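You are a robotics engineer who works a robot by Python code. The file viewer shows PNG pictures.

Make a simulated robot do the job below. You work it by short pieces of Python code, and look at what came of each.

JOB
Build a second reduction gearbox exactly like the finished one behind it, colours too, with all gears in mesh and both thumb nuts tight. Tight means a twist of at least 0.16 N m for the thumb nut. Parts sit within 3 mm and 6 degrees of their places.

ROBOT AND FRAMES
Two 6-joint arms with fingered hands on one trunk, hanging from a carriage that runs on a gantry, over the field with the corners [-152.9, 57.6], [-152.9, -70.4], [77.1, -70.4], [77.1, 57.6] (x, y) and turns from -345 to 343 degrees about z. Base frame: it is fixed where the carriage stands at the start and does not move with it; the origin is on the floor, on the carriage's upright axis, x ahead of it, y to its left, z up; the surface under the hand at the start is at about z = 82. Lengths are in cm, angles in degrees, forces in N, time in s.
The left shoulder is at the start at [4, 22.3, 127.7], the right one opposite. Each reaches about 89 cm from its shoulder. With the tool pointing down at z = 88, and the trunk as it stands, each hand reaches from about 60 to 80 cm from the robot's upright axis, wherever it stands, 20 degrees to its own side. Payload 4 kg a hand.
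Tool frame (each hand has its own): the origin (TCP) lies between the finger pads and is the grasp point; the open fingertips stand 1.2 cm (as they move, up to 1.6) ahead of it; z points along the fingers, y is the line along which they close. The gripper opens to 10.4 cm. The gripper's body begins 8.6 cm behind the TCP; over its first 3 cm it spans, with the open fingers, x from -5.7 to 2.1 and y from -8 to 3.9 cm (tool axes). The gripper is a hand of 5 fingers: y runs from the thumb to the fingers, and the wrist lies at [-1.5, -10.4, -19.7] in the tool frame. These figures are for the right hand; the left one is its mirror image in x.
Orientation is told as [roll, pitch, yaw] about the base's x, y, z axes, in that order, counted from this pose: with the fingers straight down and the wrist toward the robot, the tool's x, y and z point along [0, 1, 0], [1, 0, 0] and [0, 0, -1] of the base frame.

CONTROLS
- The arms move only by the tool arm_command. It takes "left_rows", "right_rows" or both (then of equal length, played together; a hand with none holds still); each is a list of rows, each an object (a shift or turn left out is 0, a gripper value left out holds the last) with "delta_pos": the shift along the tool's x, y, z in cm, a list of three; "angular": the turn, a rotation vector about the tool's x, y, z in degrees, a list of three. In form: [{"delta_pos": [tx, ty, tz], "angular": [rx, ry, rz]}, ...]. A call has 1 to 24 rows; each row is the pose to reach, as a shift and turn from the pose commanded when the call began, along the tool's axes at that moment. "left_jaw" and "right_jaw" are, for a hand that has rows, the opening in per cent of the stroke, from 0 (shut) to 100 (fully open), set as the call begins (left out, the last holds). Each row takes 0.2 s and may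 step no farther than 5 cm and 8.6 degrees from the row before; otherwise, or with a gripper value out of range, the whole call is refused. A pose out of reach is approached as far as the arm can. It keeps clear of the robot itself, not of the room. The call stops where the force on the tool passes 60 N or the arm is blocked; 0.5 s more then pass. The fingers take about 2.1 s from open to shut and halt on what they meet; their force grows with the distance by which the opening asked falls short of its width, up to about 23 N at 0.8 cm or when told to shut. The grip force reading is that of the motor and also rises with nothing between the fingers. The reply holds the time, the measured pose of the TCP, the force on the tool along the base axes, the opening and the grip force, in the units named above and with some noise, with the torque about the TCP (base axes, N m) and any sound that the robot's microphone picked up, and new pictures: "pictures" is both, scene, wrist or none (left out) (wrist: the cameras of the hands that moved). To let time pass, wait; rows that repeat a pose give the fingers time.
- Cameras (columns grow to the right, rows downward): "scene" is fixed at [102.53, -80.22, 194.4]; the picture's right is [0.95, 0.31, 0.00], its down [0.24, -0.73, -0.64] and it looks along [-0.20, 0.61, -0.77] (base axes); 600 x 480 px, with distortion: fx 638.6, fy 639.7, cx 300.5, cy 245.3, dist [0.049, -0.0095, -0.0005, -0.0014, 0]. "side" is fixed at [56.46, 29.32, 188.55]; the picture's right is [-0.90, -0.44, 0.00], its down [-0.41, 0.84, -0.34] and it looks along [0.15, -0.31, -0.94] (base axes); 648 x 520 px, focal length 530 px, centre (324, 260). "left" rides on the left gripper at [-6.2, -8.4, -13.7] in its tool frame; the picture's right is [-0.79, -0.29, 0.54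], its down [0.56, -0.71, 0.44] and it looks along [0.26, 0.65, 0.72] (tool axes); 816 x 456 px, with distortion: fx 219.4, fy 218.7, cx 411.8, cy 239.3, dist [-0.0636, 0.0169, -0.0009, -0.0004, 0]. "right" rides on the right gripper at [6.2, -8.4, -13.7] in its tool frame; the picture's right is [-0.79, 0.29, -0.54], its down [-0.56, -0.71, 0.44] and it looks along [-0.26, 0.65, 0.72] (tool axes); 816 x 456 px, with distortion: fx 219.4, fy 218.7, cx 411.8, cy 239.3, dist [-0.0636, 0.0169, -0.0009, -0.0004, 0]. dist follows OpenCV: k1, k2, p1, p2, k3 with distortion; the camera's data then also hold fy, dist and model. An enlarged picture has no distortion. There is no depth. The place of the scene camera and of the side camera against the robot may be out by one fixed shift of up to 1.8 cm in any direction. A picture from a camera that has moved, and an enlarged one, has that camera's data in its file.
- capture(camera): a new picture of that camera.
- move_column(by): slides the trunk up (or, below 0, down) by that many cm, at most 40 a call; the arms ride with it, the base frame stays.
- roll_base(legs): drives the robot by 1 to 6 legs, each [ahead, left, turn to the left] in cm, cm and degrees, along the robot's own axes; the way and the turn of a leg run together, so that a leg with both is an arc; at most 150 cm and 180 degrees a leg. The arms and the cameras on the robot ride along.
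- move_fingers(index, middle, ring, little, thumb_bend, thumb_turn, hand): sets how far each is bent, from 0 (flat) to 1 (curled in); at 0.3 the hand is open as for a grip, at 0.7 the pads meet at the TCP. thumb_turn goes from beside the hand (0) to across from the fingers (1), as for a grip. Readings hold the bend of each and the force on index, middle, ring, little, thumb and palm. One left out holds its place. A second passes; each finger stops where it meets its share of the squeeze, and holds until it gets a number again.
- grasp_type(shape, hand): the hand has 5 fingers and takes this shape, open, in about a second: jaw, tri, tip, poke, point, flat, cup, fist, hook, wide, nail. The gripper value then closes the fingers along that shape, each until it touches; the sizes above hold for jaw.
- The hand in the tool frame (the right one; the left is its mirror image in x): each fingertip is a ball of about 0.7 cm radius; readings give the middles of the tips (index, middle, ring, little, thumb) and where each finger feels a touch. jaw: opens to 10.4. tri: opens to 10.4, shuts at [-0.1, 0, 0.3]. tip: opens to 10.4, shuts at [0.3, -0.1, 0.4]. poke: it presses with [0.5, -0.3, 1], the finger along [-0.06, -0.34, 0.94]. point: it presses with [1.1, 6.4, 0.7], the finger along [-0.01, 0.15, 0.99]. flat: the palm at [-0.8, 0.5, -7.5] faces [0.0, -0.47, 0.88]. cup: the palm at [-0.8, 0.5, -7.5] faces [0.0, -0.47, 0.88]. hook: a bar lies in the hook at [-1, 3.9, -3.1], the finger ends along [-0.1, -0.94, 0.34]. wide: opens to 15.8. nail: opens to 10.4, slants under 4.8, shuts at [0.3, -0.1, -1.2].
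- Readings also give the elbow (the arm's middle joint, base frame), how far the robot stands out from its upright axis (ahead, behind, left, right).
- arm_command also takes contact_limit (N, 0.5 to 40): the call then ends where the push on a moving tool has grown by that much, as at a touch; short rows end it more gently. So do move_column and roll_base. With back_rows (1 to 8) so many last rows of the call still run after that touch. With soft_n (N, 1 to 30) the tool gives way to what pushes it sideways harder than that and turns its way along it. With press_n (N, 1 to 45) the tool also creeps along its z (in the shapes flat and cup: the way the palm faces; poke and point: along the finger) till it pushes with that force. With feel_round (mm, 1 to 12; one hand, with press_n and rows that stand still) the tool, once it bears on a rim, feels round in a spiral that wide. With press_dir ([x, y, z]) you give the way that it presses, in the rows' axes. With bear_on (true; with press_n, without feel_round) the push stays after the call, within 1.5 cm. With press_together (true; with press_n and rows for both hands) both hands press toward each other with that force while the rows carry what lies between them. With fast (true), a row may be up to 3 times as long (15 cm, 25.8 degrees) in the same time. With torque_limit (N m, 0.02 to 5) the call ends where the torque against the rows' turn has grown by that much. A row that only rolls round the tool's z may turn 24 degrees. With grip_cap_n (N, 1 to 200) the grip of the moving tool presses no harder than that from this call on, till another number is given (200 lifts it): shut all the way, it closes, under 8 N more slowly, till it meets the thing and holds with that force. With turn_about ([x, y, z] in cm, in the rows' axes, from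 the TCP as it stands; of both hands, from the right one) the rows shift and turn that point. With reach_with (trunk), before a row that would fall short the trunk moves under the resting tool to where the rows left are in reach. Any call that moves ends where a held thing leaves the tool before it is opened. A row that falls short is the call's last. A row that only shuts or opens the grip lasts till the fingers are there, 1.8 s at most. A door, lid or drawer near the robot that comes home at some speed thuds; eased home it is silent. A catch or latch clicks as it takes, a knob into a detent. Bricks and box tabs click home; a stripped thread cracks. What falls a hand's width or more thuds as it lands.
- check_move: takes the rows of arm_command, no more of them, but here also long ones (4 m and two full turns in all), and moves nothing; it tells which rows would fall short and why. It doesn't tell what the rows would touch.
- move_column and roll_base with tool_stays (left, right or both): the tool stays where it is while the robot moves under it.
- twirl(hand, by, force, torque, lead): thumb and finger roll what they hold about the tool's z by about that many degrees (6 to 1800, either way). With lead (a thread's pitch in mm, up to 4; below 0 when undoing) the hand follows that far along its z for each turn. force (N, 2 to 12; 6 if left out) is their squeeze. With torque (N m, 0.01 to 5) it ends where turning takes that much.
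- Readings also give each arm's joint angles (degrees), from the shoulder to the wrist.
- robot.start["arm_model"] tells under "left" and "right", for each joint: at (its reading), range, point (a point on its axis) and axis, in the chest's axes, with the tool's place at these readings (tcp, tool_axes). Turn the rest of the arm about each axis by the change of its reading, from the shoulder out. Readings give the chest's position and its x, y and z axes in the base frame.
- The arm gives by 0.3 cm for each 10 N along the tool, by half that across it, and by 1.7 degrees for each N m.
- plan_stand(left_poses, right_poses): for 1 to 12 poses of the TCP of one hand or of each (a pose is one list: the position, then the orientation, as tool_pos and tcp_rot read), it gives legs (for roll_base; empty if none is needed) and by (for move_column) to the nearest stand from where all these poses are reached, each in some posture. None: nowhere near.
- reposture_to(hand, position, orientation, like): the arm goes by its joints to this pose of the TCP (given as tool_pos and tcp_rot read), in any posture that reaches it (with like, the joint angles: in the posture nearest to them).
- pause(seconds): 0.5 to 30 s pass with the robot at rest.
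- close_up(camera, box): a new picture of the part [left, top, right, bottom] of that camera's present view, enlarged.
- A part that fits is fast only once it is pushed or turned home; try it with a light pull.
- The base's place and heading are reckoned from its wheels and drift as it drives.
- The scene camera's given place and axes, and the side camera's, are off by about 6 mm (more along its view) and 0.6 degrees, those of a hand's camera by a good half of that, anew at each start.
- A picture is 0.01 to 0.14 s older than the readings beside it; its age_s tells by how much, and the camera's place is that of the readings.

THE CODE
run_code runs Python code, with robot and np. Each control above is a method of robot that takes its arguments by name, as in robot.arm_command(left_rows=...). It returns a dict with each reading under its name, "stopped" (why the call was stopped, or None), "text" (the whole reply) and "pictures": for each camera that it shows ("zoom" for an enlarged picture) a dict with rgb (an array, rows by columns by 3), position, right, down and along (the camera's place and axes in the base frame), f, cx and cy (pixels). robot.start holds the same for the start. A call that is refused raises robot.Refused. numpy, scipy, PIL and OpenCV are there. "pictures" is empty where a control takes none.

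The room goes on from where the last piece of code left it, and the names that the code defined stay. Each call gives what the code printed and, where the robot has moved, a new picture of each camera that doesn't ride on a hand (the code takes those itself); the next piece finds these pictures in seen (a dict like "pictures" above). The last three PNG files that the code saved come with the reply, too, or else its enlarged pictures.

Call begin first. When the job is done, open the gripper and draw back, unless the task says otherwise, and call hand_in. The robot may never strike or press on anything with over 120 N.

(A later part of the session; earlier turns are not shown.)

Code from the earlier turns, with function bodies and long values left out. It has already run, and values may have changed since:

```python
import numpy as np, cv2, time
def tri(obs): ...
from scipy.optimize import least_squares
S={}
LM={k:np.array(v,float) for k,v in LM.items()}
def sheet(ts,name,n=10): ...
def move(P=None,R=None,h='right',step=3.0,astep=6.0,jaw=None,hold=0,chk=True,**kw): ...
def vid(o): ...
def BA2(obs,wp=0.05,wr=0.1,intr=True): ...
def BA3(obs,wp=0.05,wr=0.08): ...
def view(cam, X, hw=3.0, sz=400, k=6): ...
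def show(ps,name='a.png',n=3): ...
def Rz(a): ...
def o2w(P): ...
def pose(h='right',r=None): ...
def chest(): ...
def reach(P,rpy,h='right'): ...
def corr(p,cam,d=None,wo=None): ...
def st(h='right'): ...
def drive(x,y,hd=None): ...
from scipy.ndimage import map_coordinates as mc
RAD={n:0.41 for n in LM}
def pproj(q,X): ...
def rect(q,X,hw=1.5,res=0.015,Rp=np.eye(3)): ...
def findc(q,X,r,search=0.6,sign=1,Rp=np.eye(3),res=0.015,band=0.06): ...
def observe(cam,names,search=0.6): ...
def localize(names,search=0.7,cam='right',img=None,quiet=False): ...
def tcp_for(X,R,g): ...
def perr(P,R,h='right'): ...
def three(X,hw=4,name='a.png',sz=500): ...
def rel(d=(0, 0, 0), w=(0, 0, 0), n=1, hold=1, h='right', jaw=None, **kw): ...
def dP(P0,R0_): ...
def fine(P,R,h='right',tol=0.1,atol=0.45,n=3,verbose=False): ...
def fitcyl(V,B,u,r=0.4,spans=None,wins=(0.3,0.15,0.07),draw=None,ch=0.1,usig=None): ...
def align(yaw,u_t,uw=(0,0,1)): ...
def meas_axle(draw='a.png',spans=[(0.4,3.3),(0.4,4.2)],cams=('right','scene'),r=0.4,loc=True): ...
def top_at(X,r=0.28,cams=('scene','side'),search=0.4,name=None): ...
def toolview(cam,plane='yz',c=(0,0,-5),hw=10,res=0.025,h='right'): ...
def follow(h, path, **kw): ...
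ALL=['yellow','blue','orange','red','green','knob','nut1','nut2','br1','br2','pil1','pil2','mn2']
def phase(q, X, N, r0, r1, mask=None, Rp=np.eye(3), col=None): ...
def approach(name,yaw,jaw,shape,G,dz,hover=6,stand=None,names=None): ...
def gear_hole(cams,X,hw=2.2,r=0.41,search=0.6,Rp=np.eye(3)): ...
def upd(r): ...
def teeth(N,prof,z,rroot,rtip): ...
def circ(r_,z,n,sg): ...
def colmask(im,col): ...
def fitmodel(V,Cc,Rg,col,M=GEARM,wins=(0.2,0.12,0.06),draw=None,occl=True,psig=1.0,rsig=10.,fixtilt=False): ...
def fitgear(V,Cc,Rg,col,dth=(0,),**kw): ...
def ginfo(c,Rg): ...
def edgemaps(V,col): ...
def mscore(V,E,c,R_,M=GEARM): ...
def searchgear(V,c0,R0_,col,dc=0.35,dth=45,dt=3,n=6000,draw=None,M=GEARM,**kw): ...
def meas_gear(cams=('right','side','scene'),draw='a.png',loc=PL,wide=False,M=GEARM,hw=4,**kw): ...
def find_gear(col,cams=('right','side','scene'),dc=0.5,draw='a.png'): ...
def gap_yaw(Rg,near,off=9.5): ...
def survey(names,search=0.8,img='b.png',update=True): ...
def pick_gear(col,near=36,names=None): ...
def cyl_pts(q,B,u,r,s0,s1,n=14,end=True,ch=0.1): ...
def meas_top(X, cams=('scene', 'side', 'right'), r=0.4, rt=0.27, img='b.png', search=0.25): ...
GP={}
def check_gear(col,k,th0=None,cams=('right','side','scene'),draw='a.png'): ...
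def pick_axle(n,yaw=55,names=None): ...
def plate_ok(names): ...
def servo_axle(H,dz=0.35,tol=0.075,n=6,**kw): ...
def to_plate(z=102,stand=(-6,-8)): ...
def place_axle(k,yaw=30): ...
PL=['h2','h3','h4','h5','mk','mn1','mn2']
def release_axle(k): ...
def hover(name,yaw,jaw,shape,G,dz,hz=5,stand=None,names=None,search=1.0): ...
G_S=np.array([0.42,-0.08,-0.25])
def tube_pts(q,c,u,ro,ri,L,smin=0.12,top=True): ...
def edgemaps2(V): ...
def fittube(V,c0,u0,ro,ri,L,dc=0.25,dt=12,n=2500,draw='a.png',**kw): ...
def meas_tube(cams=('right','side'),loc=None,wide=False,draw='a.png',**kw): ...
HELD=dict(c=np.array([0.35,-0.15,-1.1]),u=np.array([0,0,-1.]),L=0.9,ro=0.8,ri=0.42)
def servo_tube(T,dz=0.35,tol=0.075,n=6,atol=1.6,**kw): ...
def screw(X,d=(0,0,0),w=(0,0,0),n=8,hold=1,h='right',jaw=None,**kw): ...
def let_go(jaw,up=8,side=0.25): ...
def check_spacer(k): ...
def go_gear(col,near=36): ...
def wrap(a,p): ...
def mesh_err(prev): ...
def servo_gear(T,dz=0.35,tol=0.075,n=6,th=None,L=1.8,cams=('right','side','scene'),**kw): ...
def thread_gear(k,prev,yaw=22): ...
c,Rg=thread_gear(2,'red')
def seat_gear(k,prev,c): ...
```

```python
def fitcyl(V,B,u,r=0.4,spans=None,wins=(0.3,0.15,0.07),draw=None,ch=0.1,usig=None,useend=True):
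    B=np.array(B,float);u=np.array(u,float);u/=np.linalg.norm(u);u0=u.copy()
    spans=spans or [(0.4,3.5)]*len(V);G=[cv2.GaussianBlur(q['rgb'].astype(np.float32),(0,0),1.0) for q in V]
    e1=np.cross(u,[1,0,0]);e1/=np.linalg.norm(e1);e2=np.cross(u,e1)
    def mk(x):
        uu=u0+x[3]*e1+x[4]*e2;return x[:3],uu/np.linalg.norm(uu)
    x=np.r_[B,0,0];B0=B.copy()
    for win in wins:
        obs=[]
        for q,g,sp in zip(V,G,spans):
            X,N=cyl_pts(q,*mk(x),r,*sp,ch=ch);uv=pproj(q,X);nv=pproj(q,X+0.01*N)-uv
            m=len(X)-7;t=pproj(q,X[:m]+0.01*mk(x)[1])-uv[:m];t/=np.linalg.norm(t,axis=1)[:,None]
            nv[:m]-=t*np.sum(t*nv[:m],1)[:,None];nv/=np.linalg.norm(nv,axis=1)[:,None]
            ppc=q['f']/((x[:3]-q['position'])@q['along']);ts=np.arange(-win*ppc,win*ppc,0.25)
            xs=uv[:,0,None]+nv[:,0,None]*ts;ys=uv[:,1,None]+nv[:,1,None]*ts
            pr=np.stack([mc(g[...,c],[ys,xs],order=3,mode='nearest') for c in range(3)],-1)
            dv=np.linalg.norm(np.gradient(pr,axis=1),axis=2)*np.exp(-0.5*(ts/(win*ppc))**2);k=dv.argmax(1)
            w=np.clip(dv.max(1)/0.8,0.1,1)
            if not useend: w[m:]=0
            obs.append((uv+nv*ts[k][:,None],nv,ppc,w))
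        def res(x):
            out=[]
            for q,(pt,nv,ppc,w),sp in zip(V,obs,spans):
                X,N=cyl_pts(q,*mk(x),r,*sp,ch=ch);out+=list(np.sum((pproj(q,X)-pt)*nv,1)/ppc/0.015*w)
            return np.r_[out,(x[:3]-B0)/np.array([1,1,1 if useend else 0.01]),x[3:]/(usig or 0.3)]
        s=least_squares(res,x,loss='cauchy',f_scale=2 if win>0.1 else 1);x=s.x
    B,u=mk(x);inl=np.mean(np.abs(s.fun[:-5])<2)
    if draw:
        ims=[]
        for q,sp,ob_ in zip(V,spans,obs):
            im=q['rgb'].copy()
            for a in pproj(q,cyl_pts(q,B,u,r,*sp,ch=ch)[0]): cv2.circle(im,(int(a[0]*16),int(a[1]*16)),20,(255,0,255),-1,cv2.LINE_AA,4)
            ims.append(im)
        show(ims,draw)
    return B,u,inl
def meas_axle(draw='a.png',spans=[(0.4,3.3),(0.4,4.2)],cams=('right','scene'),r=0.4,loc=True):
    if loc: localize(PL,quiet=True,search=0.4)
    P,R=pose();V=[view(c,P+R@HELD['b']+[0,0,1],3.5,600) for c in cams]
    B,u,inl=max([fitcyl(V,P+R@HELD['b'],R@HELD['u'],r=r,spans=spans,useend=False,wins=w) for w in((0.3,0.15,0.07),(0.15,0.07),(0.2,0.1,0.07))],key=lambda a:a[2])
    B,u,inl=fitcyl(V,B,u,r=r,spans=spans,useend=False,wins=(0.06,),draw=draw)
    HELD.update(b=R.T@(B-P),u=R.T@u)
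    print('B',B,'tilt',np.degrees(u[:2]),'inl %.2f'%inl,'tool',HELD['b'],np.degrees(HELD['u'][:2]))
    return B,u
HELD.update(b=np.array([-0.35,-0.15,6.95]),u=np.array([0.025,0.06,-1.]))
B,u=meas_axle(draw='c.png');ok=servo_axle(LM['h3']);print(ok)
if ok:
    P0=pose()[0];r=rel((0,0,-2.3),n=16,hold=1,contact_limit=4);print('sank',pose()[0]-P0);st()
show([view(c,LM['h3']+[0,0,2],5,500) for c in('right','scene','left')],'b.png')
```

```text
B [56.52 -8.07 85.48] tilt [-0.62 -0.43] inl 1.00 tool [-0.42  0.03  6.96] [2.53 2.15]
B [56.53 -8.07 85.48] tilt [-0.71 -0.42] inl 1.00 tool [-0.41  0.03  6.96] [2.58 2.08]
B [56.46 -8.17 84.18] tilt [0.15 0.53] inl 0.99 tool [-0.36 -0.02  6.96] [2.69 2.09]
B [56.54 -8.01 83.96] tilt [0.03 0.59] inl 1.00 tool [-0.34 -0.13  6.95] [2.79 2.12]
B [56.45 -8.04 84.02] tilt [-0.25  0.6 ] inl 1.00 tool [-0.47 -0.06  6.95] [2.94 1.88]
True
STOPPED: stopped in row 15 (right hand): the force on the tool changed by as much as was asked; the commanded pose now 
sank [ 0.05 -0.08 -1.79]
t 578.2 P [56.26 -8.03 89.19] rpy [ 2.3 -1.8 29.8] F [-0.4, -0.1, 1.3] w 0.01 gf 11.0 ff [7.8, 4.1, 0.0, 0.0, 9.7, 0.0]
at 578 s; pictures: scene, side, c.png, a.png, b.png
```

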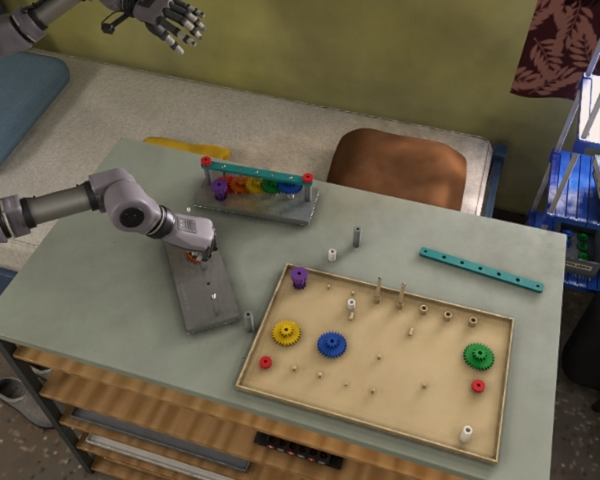

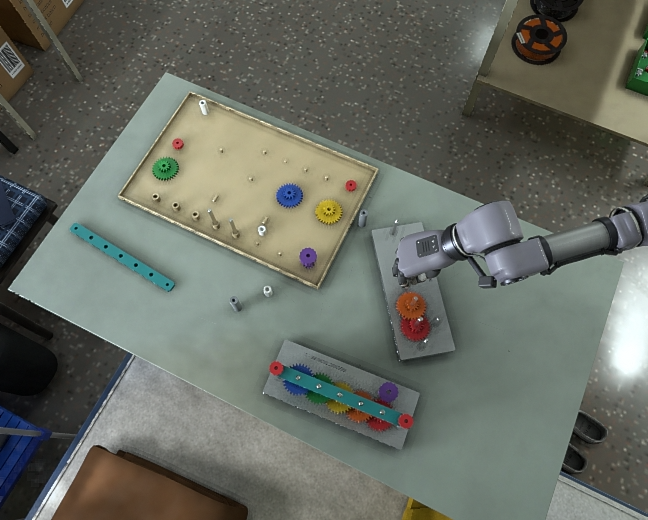

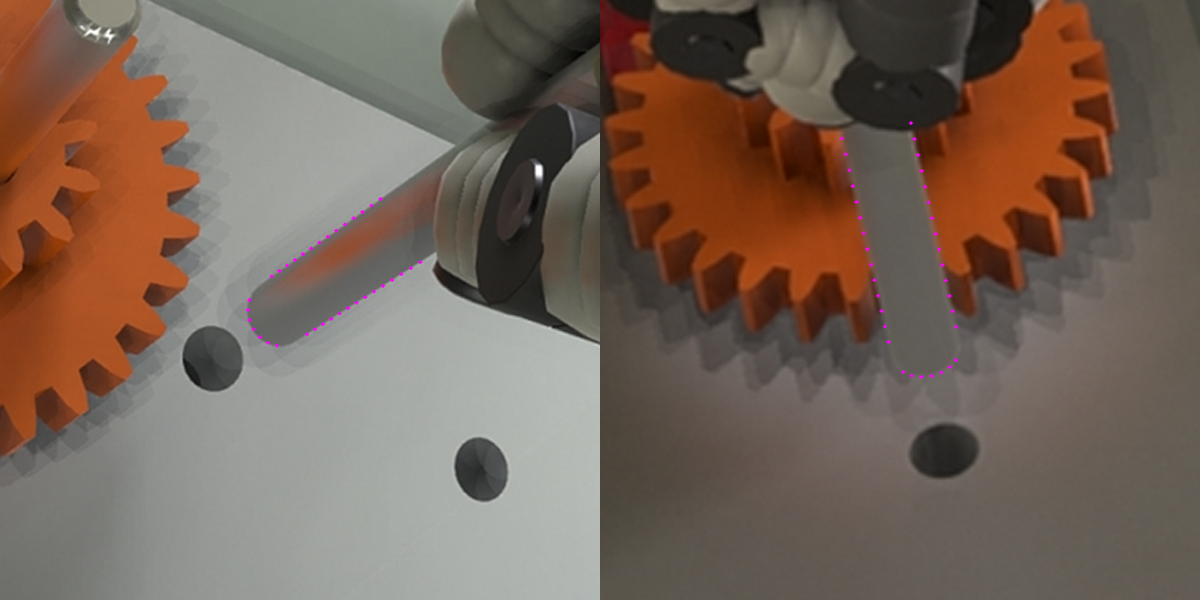

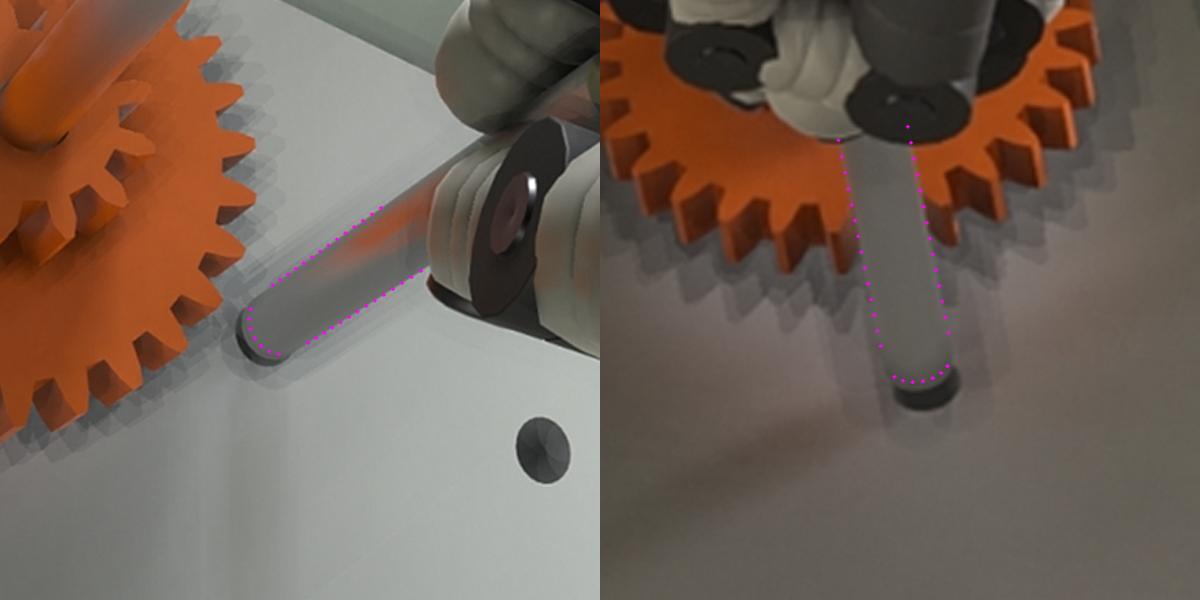

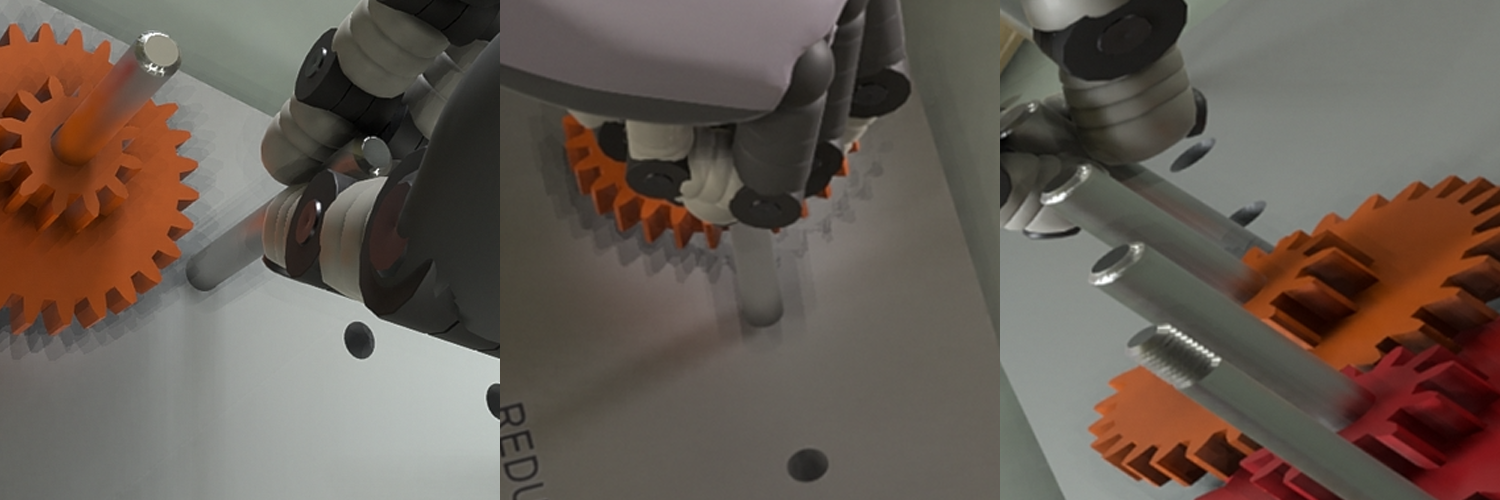

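```python
release_axle(3);PL.remove('h3')
V=[view(c,LM['s2']-[0,0,0.5],6,700) for c in('scene','side')];show(V,'b.png')
Pg,Rp=hover('s2',0,24,'nail',G_S,-1.45,hz=4.5);st()
V2=three(LM['s2'],7)
```

```text
loc shift [-0.06 -0.07  0.03  0.08] {'h4': 0.0, 'h5': 0.01, 'mk': 0.0, 'mn1': 0.01, 'mn2': 0.03}
top [[-0.02, 0.01], [-0.01, -0.04], [-0.01, -0.01]] (array([56.48, -8.08, 90.26]), [0.01, 0.01, 0.01])
loc shift [ 0.31  0.09  0.09 -0.05] {'blue': 0.01, 'green': 0.01, 'br1': 0.01, 'br2': 0.01, 'pil2': 0.0}
s2 seen at [[0.02, -0.02, 0.0], [0.01, -0.01, 0.0], [0.01, -0.0, 0.0]]
loc shift [-0.06  0.11 -0.11 -0.01] {'blue': 0.0, 'green': 0.01, 'br1': 0.01, 'br2': 0.0, 'pil2': 0.01}
t 595.5 P [89.53 -7.26 86.65] rpy [ 0.1   0.1  -0.18] F [-0.7, -0.6, 0.2] w 2.51 gf 0.1 ff [0.0, 0.0, 0.0, 0.0, 0.1, 0.0]
at 596 s; pictures: scene, side, b.png, c.png, a.png
```

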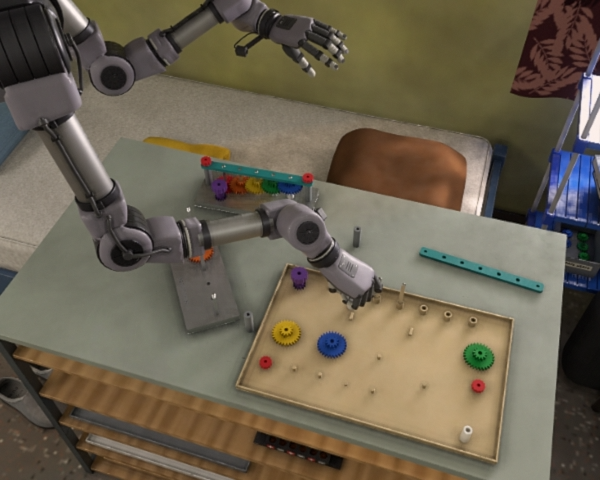

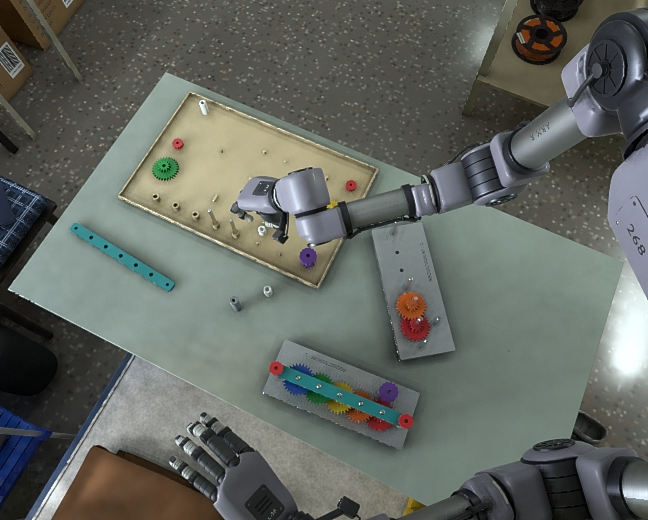

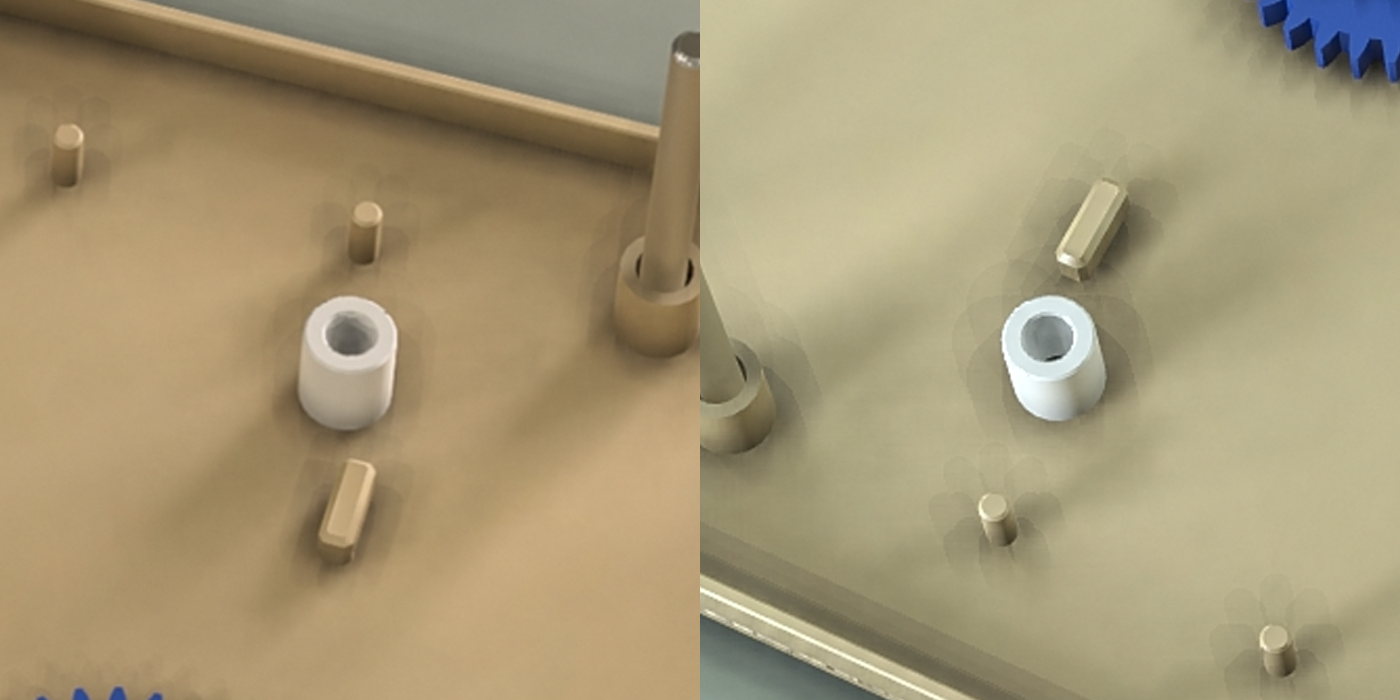

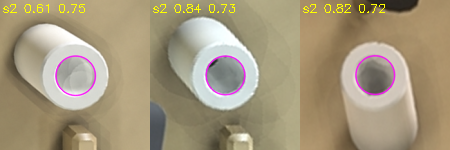

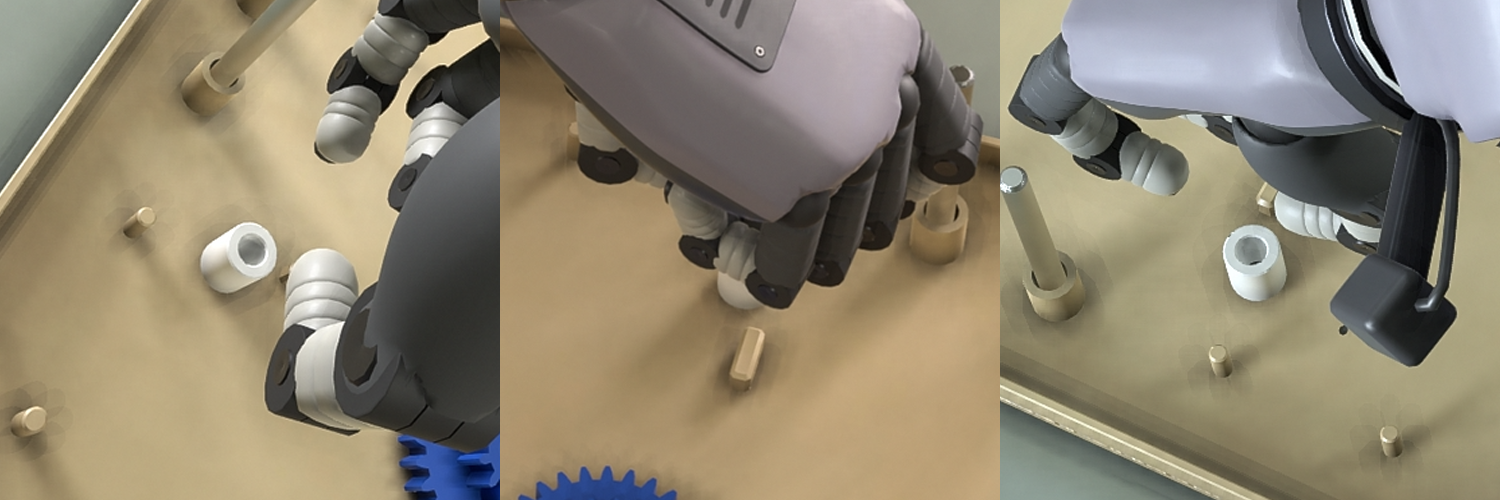

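```python
def pinch_tube(Pg,Rp,L,top_z,cap_=6,ro=0.8,ri=0.42,g=(0.33,-0.15),names=None,lift=2.5):
    names=names or ALL
    r=move(Pg+[0,0,1.0],Rp,step=0.6,hold=2,contact_limit=3);assert not r['stopped']
    localize(names,search=0.4);fine(Pg+[0,0,1.0],Rp)
    r=move(Pg,Rp,step=0.4,hold=2,contact_limit=3);assert not r['stopped']
    localize(names,search=0.4);fine(Pg,Rp,tol=0.12);st();z0=pose()[0][2]
    r=rel(jaw=0,hold=8,grip_cap_n=cap_);st();print(S['right_fingertips'],S.get('right_touch'))
    r=rel((0,0,lift),n=5,hold=3);st();print(S.get('right_touch'))
    HELD.clear();HELD.update(c=np.array([g[0],g[1],z0-top_z]),u=np.array([0,0,-1.]),L=L,ro=ro,ri=ri)
    return meas_tube(loc=names,wide=True)
c,u=pinch_tube(Pg,Rp,1.8,LM['s2'][2])
```

```text
loc shift [ 0.12 -0.07 -0.11 -0.06] {'blue': 0.01, 'green': 0.01, 'nut2': 0.01, 'br1': 0.01, 'br2': 0.01, 'pil2': 0.01}
loc shift [-0.17  0.04  0.17 -0.06] {'blue': 0.01, 'green': 0.02, 'nut2': 0.02, 'br1': 0.02, 'br2': 0.01, 'pil2': 0.02}
t 603.0 P [89.49 -7.39 82.04] rpy [ 0.1  0.1 -0.1] F [0.5, -0.3, 1.0] w 2.51 gf 0.1 ff [0.0, 0.1, 0.0, 0.1, 0.1, 0.1]
t 605.8 P [89.5  -7.39 82.05] rpy [ 0.1  0.1 -0.1] F [-0.4, -0.9, -0.3] w 1.02 gf 6.4 ff [4.7, 0.1, 0.1, 0.1, 4.6, 0.0]
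[[0.69, 1.02, -1.18], [-0.97, -0.27, -5.88], [-2.62, -0.55, -6.65], [-4.26, -0.77, -6.97], [-0.03, -1.47, -1.33]] [[0.68, 0.52, -1.11], None, None, None, [0.32, -1.04, -1.18]]
t 607.5 P [89.47 -7.35 84.54] rpy [ 0.1  0.1 -0.1] F [0.1, 1.2, 0.9] w 1.02 gf 5.7 ff [4.7, 0.0, 0.0, 0.0, 4.5, 0.0]
[[0.8, 0.47, -1.1], None, None, None, [0.46, -1.0, -1.1]]
top [89.37 -6.7  86.33] tilt [0.3  0.14] sc 0.66 tool [ 0.69 -0.17 -1.88] [0.24 0.2 ]
at 608 s; pictures: scene, side, a.png
```

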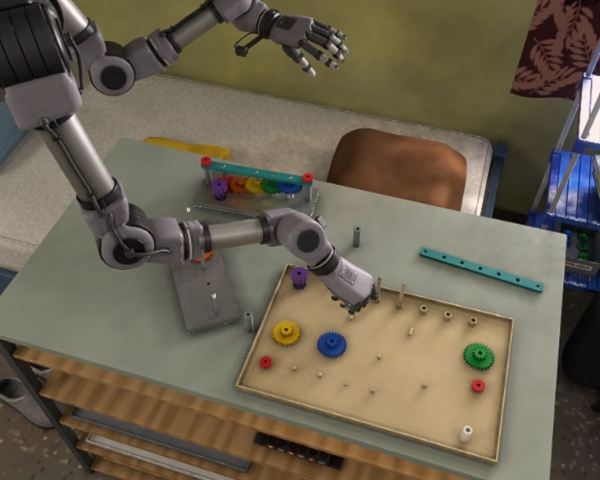

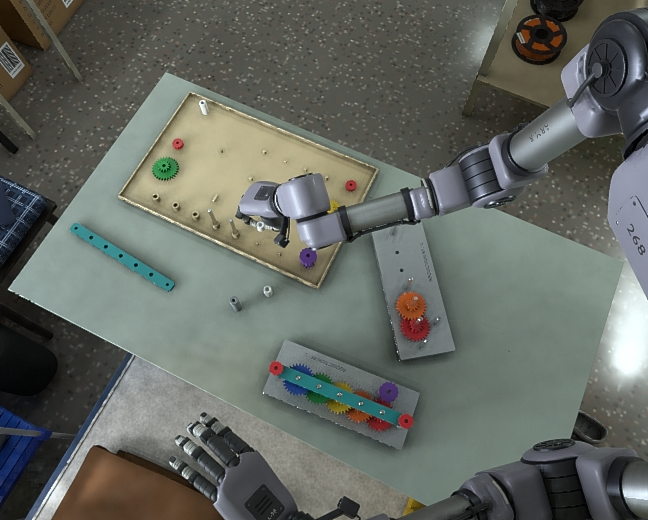

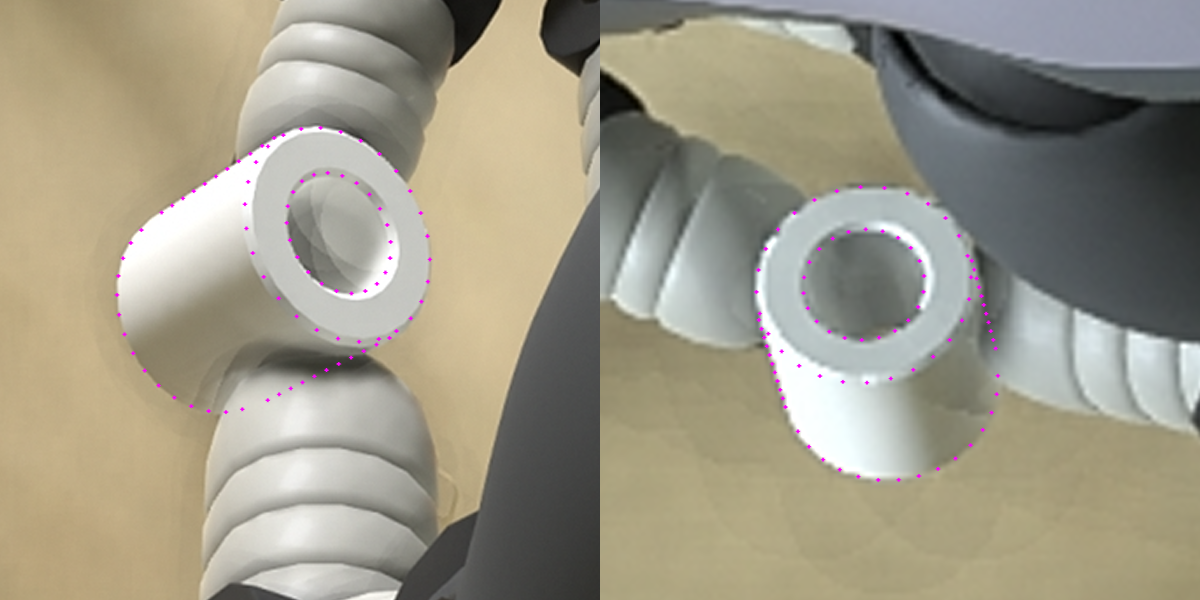

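```python
r=rel((0,0,-2.3),n=8,hold=1,contact_limit=2.5);r=rel((0,0,-0.3),n=3,hold=1,contact_limit=2) if not r['stopped'] else r;st()
r=rel(jaw=24,hold=5);r=rel((0,0,2.2),n=4,hold=2);localize(ALL,search=0.4)
def refind(name,cams=('right','side','scene'),search=0.8):
    ob=[];ts=[]
    for c in cams:
        o,t=observe(c,[name],search);ob+=[x['P'] for x in o if x['ok']];ts+=t
    sheet(ts,'c.png',len(ts));print(name,'seen at',np.round(np.array(ob)-LM[name],2).tolist());LM[name]=np.median(ob,0);return LM[name]
X=refind('s2')
G_S=np.array([0.33,-0.15,-0.25])
def precise(name,Pg,Rp,names,tol=0.09,n=4):
    # close the loop on the camera-corrected pose
    for i in range(n):
        localize(names,search=0.4,quiet=True);e,w=perr(Pg,Rp);print('   err',e)
        if np.hypot(*e[:2])<tol and abs(e[2])<0.15: return True
        if i<n-1: rel(e*0.75,hold=2)
    return False
def pinch_tube(Pg,Rp,L,top_z,cap_=6,ro=0.8,ri=0.42,g=(0.33,-0.15),names=None,lift=2.5):
    names=names or ALL
    r=move(Pg+[0,0,1.0],Rp,step=0.6,hold=2,contact_limit=3);assert not r['stopped']
    localize(names,search=0.4);fine(Pg+[0,0,1.0],Rp,tol=0.15)
    r=move(Pg,Rp,step=0.4,hold=2,contact_limit=3);assert not r['stopped']
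    precise('',Pg,Rp,names);st();z0=pose()[0][2]
    r=rel(jaw=0,hold=8,grip_cap_n=cap_);st();print(S['right_fingertips'],S.get('right_touch'))
    r=rel((0,0,lift),n=5,hold=3);st();print(S.get('right_touch'))
    HELD.clear();HELD.update(c=np.array([g[0],g[1],z0-top_z]),u=np.array([0,0,-1.]),L=L,ro=ro,ri=ri)
    return meas_tube(loc=names,wide=True)
Pg=tcp_for(X-[0,0,1.45],Rp,G_S)
c,u=pinch_tube(Pg,Rp,1.8,LM['s2'][2])
```

```text
STOPPED: stopped in row 4 (right hand): the force on the tool changed by as much as was asked; the commanded pose now l
t 611.2 P [89.71 -7.41 81.91] rpy [ 0.1  0.2 -0. ] F [-0.2, -0.4, 0.8] w 1.01 gf 6.7 ff [5.0, 0.0, 0.0, 0.1, 4.9, 0.0]
loc shift [ 0.05  0.08  0.12 -0.02] {'blue': 0.03, 'green': 0.04, 'br1': 0.01, 'pil2': 0.02}
s2 seen at [[0.0, 0.08, 0.0], [-0.03, 0.1, 0.0]]
loc shift [-0.05 -0.05 -0.12  0.08] {'blue': 0.01, 'green': 0.01, 'nut2': 0.01, 'br1': 0.01, 'pil2': 0.0}
   err [-0.28 -0.01 -0.01]
   err [0.18 0.05 0.06]
   err [ 0.04  0.2  -0.01]
   err [-0.09 -0.23 -0.01]
t 619.8 P [89.66 -6.84 82.1 ] rpy [ 0.1  0.1 -0. ] F [0.1, -0.2, -0.3] w 2.58 gf 0.0 ff [0.0, 0.1, 0.0, 0.0, 0.0, 0.0]
t 622.6 P [89.65 -6.84 82.09] rpy [ 0.1  0.1 -0. ] F [1.0, 0.2, -0.6] w 1.05 gf 5.9 ff [4.9, 0.0, 0.0, 0.0, 4.8, 0.0]
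[[0.73, 0.99, -1.22], [-1.04, -0.27, -5.92], [-2.77, -0.51, -6.44], [-4.31, -0.69, -6.97], [-0.04, -1.49, -1.36]] [[0.63, 0.56, -1.16], None, None, None, [0.15, -0.98, -1.35]]
t 624.3 P [89.6  -6.85 84.45] rpy [ 0.1  0.1 -0. ] F [-1.0, -0.5, -0.4] w 1.05 gf 5.7 ff [5.0, 0.1, 0.0, 0.0, 4.9, 0.0]
[[0.6, 0.5, -1.18], None, None, None, [0.1, -1.01, -1.33]]
top [89.43 -6.76 86.26] tilt [3.32 1.21] sc 0.63 tool [ 0.12 -0.16 -1.62] [1.31 3.22]
at 624 s; pictures: scene, side, c.png, a.png
```

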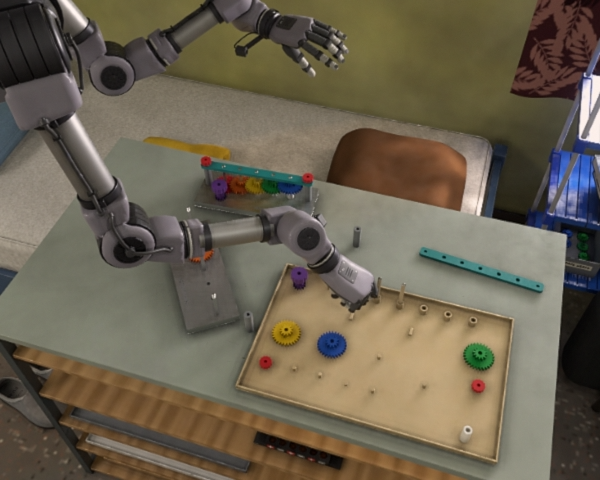

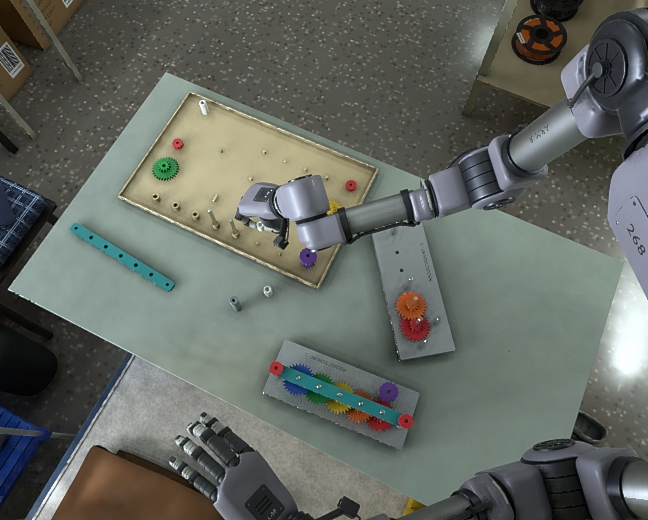

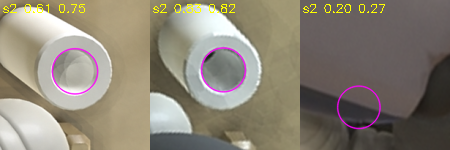

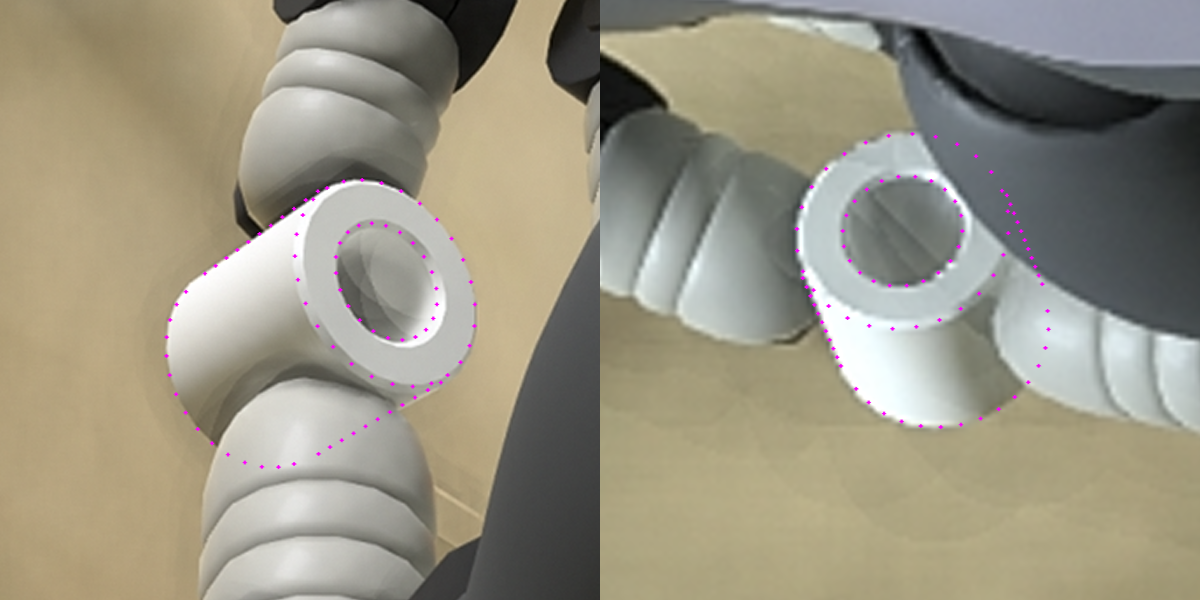

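```python
def thread_tube(T,yaw=0,atol=2.0,go=1.2,z=96,**kw):
    L=HELD['L']
    Rt=align(yaw,HELD['u']);Pt=tcp_for(T+[0,0,L+1.5],Rt,HELD['c'])
    move(Pt+[0,0,2.5],Rt,step=1.5,astep=4,hold=2);localize(PL);meas_tube(wide=True,dc=0.2,dt=6,n=1500,**kw)
    Rt=align(yaw,HELD['u']);Pt=tcp_for(T+[0,0,L+1.2],Rt,HELD['c']);move(Pt,Rt,step=0.8,hold=2)
    assert servo_tube(T,atol=atol,**kw)
    P0=pose()[0];r=rel((0,0,-go),n=8,hold=2,contact_limit=2.5);print(pose()[0]-P0);st();c,u=meas_tube(loc=PL,**kw)
    return c,u,r['stopped']
to_plate(z=97);plate_ok(['h4','h5'])
c,u,stp=thread_tube(LM['ax3'],yaw=5)
```

```text
plate check [[0.0, -0.0, 0.0]]
loc shift [-0.21 -0.13 -0.2  -0.06] {'h4': 0.01, 'mk': 0.01, 'mn2': 0.0}
top [56.14 -8.07 96.2 ] tilt [-2.91 -1.71] sc 0.62 tool [ 0.34 -0.15 -1.84] [-0.16  0.05]
top [56.48 -8.11 93.13] tilt [-0.32 -0.74] sc 0.62 tool [ 0.14 -0.05 -1.65] [-0.71 -0.18]
   e [-0.02  0.01 -0.76] w [-0.74  0.32  0.  ]
top [56.61 -8.17 92.35] tilt [3.65 3.26] sc 0.48 tool [ 0.34 -0.07 -1.52] [2.93 4.02]
   e [-0.02  0.2   0.01] w [ 3.26 -3.65  0.  ]
top [56.33 -8.13 92.35] tilt [-3.55 -2.41] sc 0.56 tool [ 0.18 -0.07 -1.71] [0.91 0.25]
   e [ 0.03 -0.02  0.02] w [-2.41  3.55  0.  ]
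top [56.56 -8.06 92.33] tilt [-0.78 -0.96] sc 0.54 tool [ 0.36 -0.06 -1.76] [ 0.01 -0.26]
   e [-0.11 -0.05  0.04] w [-0.96  0.78  0.  ]
top [56.49 -8.13 92.34] tilt [-0.31 -1.31] sc 0.57 tool [ 0.12 -0.01 -1.69] [-0.37  0.18]
   e [-0.02  0.01  0.03] w [-1.31  0.31  0.  ]
[ 0.   -0.07 -1.16]
t 637.6 P [56.52 -8.29 89.49] rpy [ 0.9  -0.6   5.16] F [0.4, -0.5, -0.3] w 1.02 gf 5.6 ff [5.4, 0.1, 0.0, 0.0, 5.4, 0.0]
top [56.49 -8.1  91.23] tilt [ 0.19 -0.93] sc 0.57 tool [ 0.12 -0.05 -1.69] [-0.04  0.71]
at 638 s; pictures: scene, side, a.png
```

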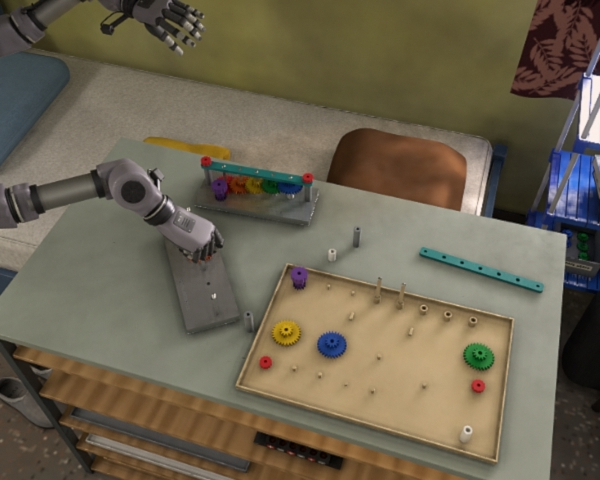

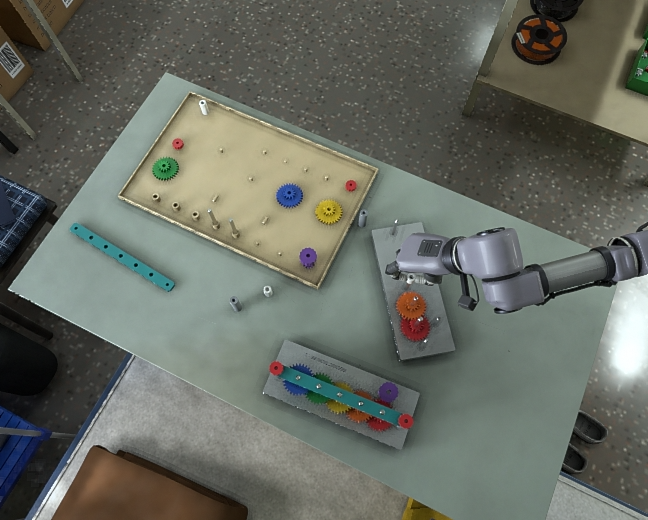

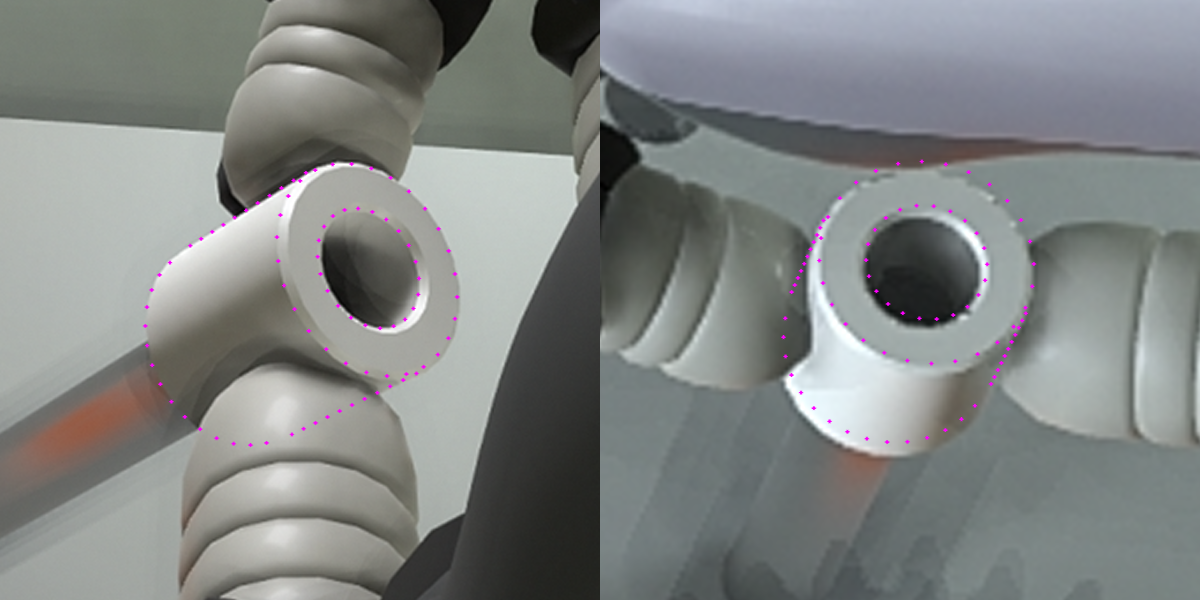

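```python
def lower_tube(c,k,zb,dyaw=25):
    # zb: height of the tube's lower end at release
    L=HELD['L'];dz=zb+L-c[2]
    r=screw(c,(0,0,-1.0),(0,0,dyaw),n=10,hold=0,contact_limit=3)
    if not r['stopped']: r=rel((0,0,dz+1.0),n=max(3,min(22,int(-(dz+1)/0.25))),hold=1,contact_limit=3)
    st();P,R=pose();print('bottom at',(P+R@HELD['c'])[2]-L,S.get('right_touch'))
lower_tube(c,3,84.7)
let_go(22);check_spacer(3)
SIGN={}
d=(LM['mn2']-LM['mn1']);d/=np.linalg.norm(d);mid=(LM['mn1']+LM['mn2'])/2
for i in range(5): LM['mt%d'%(i+1)]=np.array([*(mid+d*4.06*(i-2))[:2],90.24])
e=(LM['h5']-LM['h1'])/np.linalg.norm(LM['h5']-LM['h1']);hs=np.linalg.norm(LM['mn2']-LM['mn1'])/2;print(hs)
LM['stud1']=np.array([*(LM['h3']-e*hs)[:2],90.85]);LM['stud2']=np.array([*(LM['h3']+e*hs)[:2],90.85])
TS=[]
for n in ['mt1','mt2','mt3','mt4','mt5','pin','stud1','stud2','ax1','ax2','ax3']:
    rt=0.19 if 'stud' in n else 0.27;ob=[]
    for cam in('scene','side','right'):
        q=view(cam,LM[n],1.5,300);f=findc(q,LM[n],rt,0.25,sign=0,res=0.008,band=0.04)
        cv2.putText(f['tile'],'%s %.2f %.2f'%(n,f['score'],f['r']),(2,12),0,0.4,(255,255,0),1);TS.append(f['tile'])
        if f['score']>0.3: ob.append((q,f['uv']))
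    if len(ob)>1:
        X,err=tri(ob);print(n,X,X-LM[n],err)
        if max(err)<0.04: LM[n]=X
    RAD[n]=rt;SIGN[n]=0
sheet(TS,'a.png',12)
```

```text
t 643.3 P [56.7  -8.2  84.77] rpy [ 0.6  -0.6  29.86] F [-0.2, 0.7, 0.3] w 1.02 gf 6.0 ff [5.7, 0.1, 0.0, 0.1, 5.4, 0.0]
bottom at 84.65892659590105 [[0.48, 0.51, -1.1], None, None, None, [0.02, -0.92, -1.29]]
loc shift [ 0.1  -0.01 -0.16 -0.05] {'h4': 0.01, 'h5': 0.01, 'mk': 0.01, 'mn1': 0.01, 'mn2': 0.01}
spacer off [ 0.01  0.01 -0.02] [-0.4  -0.56] 0.66
top [[-0.01, 0.03], [-0.01, -0.01], [0.02, -0.0]] (array([56.49, -8.06, 90.26]), [0.0, 0.01, 0.01])
12.359418812909956
mt1 [51.4  17.22 90.15] [ 0.03  0.01 -0.09] [0.1, 0.06, 0.07]
mt2 [55.41 17.49 90.26] [-0.01 -0.02  0.02] [0.0, 0.01, 0.01]
mt3 [59.46 17.78 90.27] [-0.01 -0.02  0.03] [0.0, 0.0, 0.0]
mt4 [63.52 18.07 90.27] [-0.   -0.02  0.03] [0.01, 0.0, 0.01]
mt5 [67.56 18.37 90.26] [-0.01 -0.02  0.02] [0.01, 0.01, 0.01]
pin [48.44 -3.89 87.66] [ 0.02 -0.03  0.04] [0.0, 0.0]
stud1 [49.22  1.94 90.83] [-0.    0.   -0.02] [0.0, 0.0, 0.0]
stud2 [ 63.75 -18.07  90.84] [ 0.   -0.01 -0.01] [0.0, 0.0]
ax1 [51.73 -1.49 90.24] [ 0.02 -0.    0.03] [0.01, 0.0, 0.0]
ax2 [54.1  -4.8  90.24] [-0.01 -0.02  0.03] [0.0, 0.01, 0.01]
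ax3 [56.49 -8.06 90.25] [0.01 0.   0.04] [0.0, 0.01, 0.01]
at 653 s; pictures: scene, side, b.png, a.png
```

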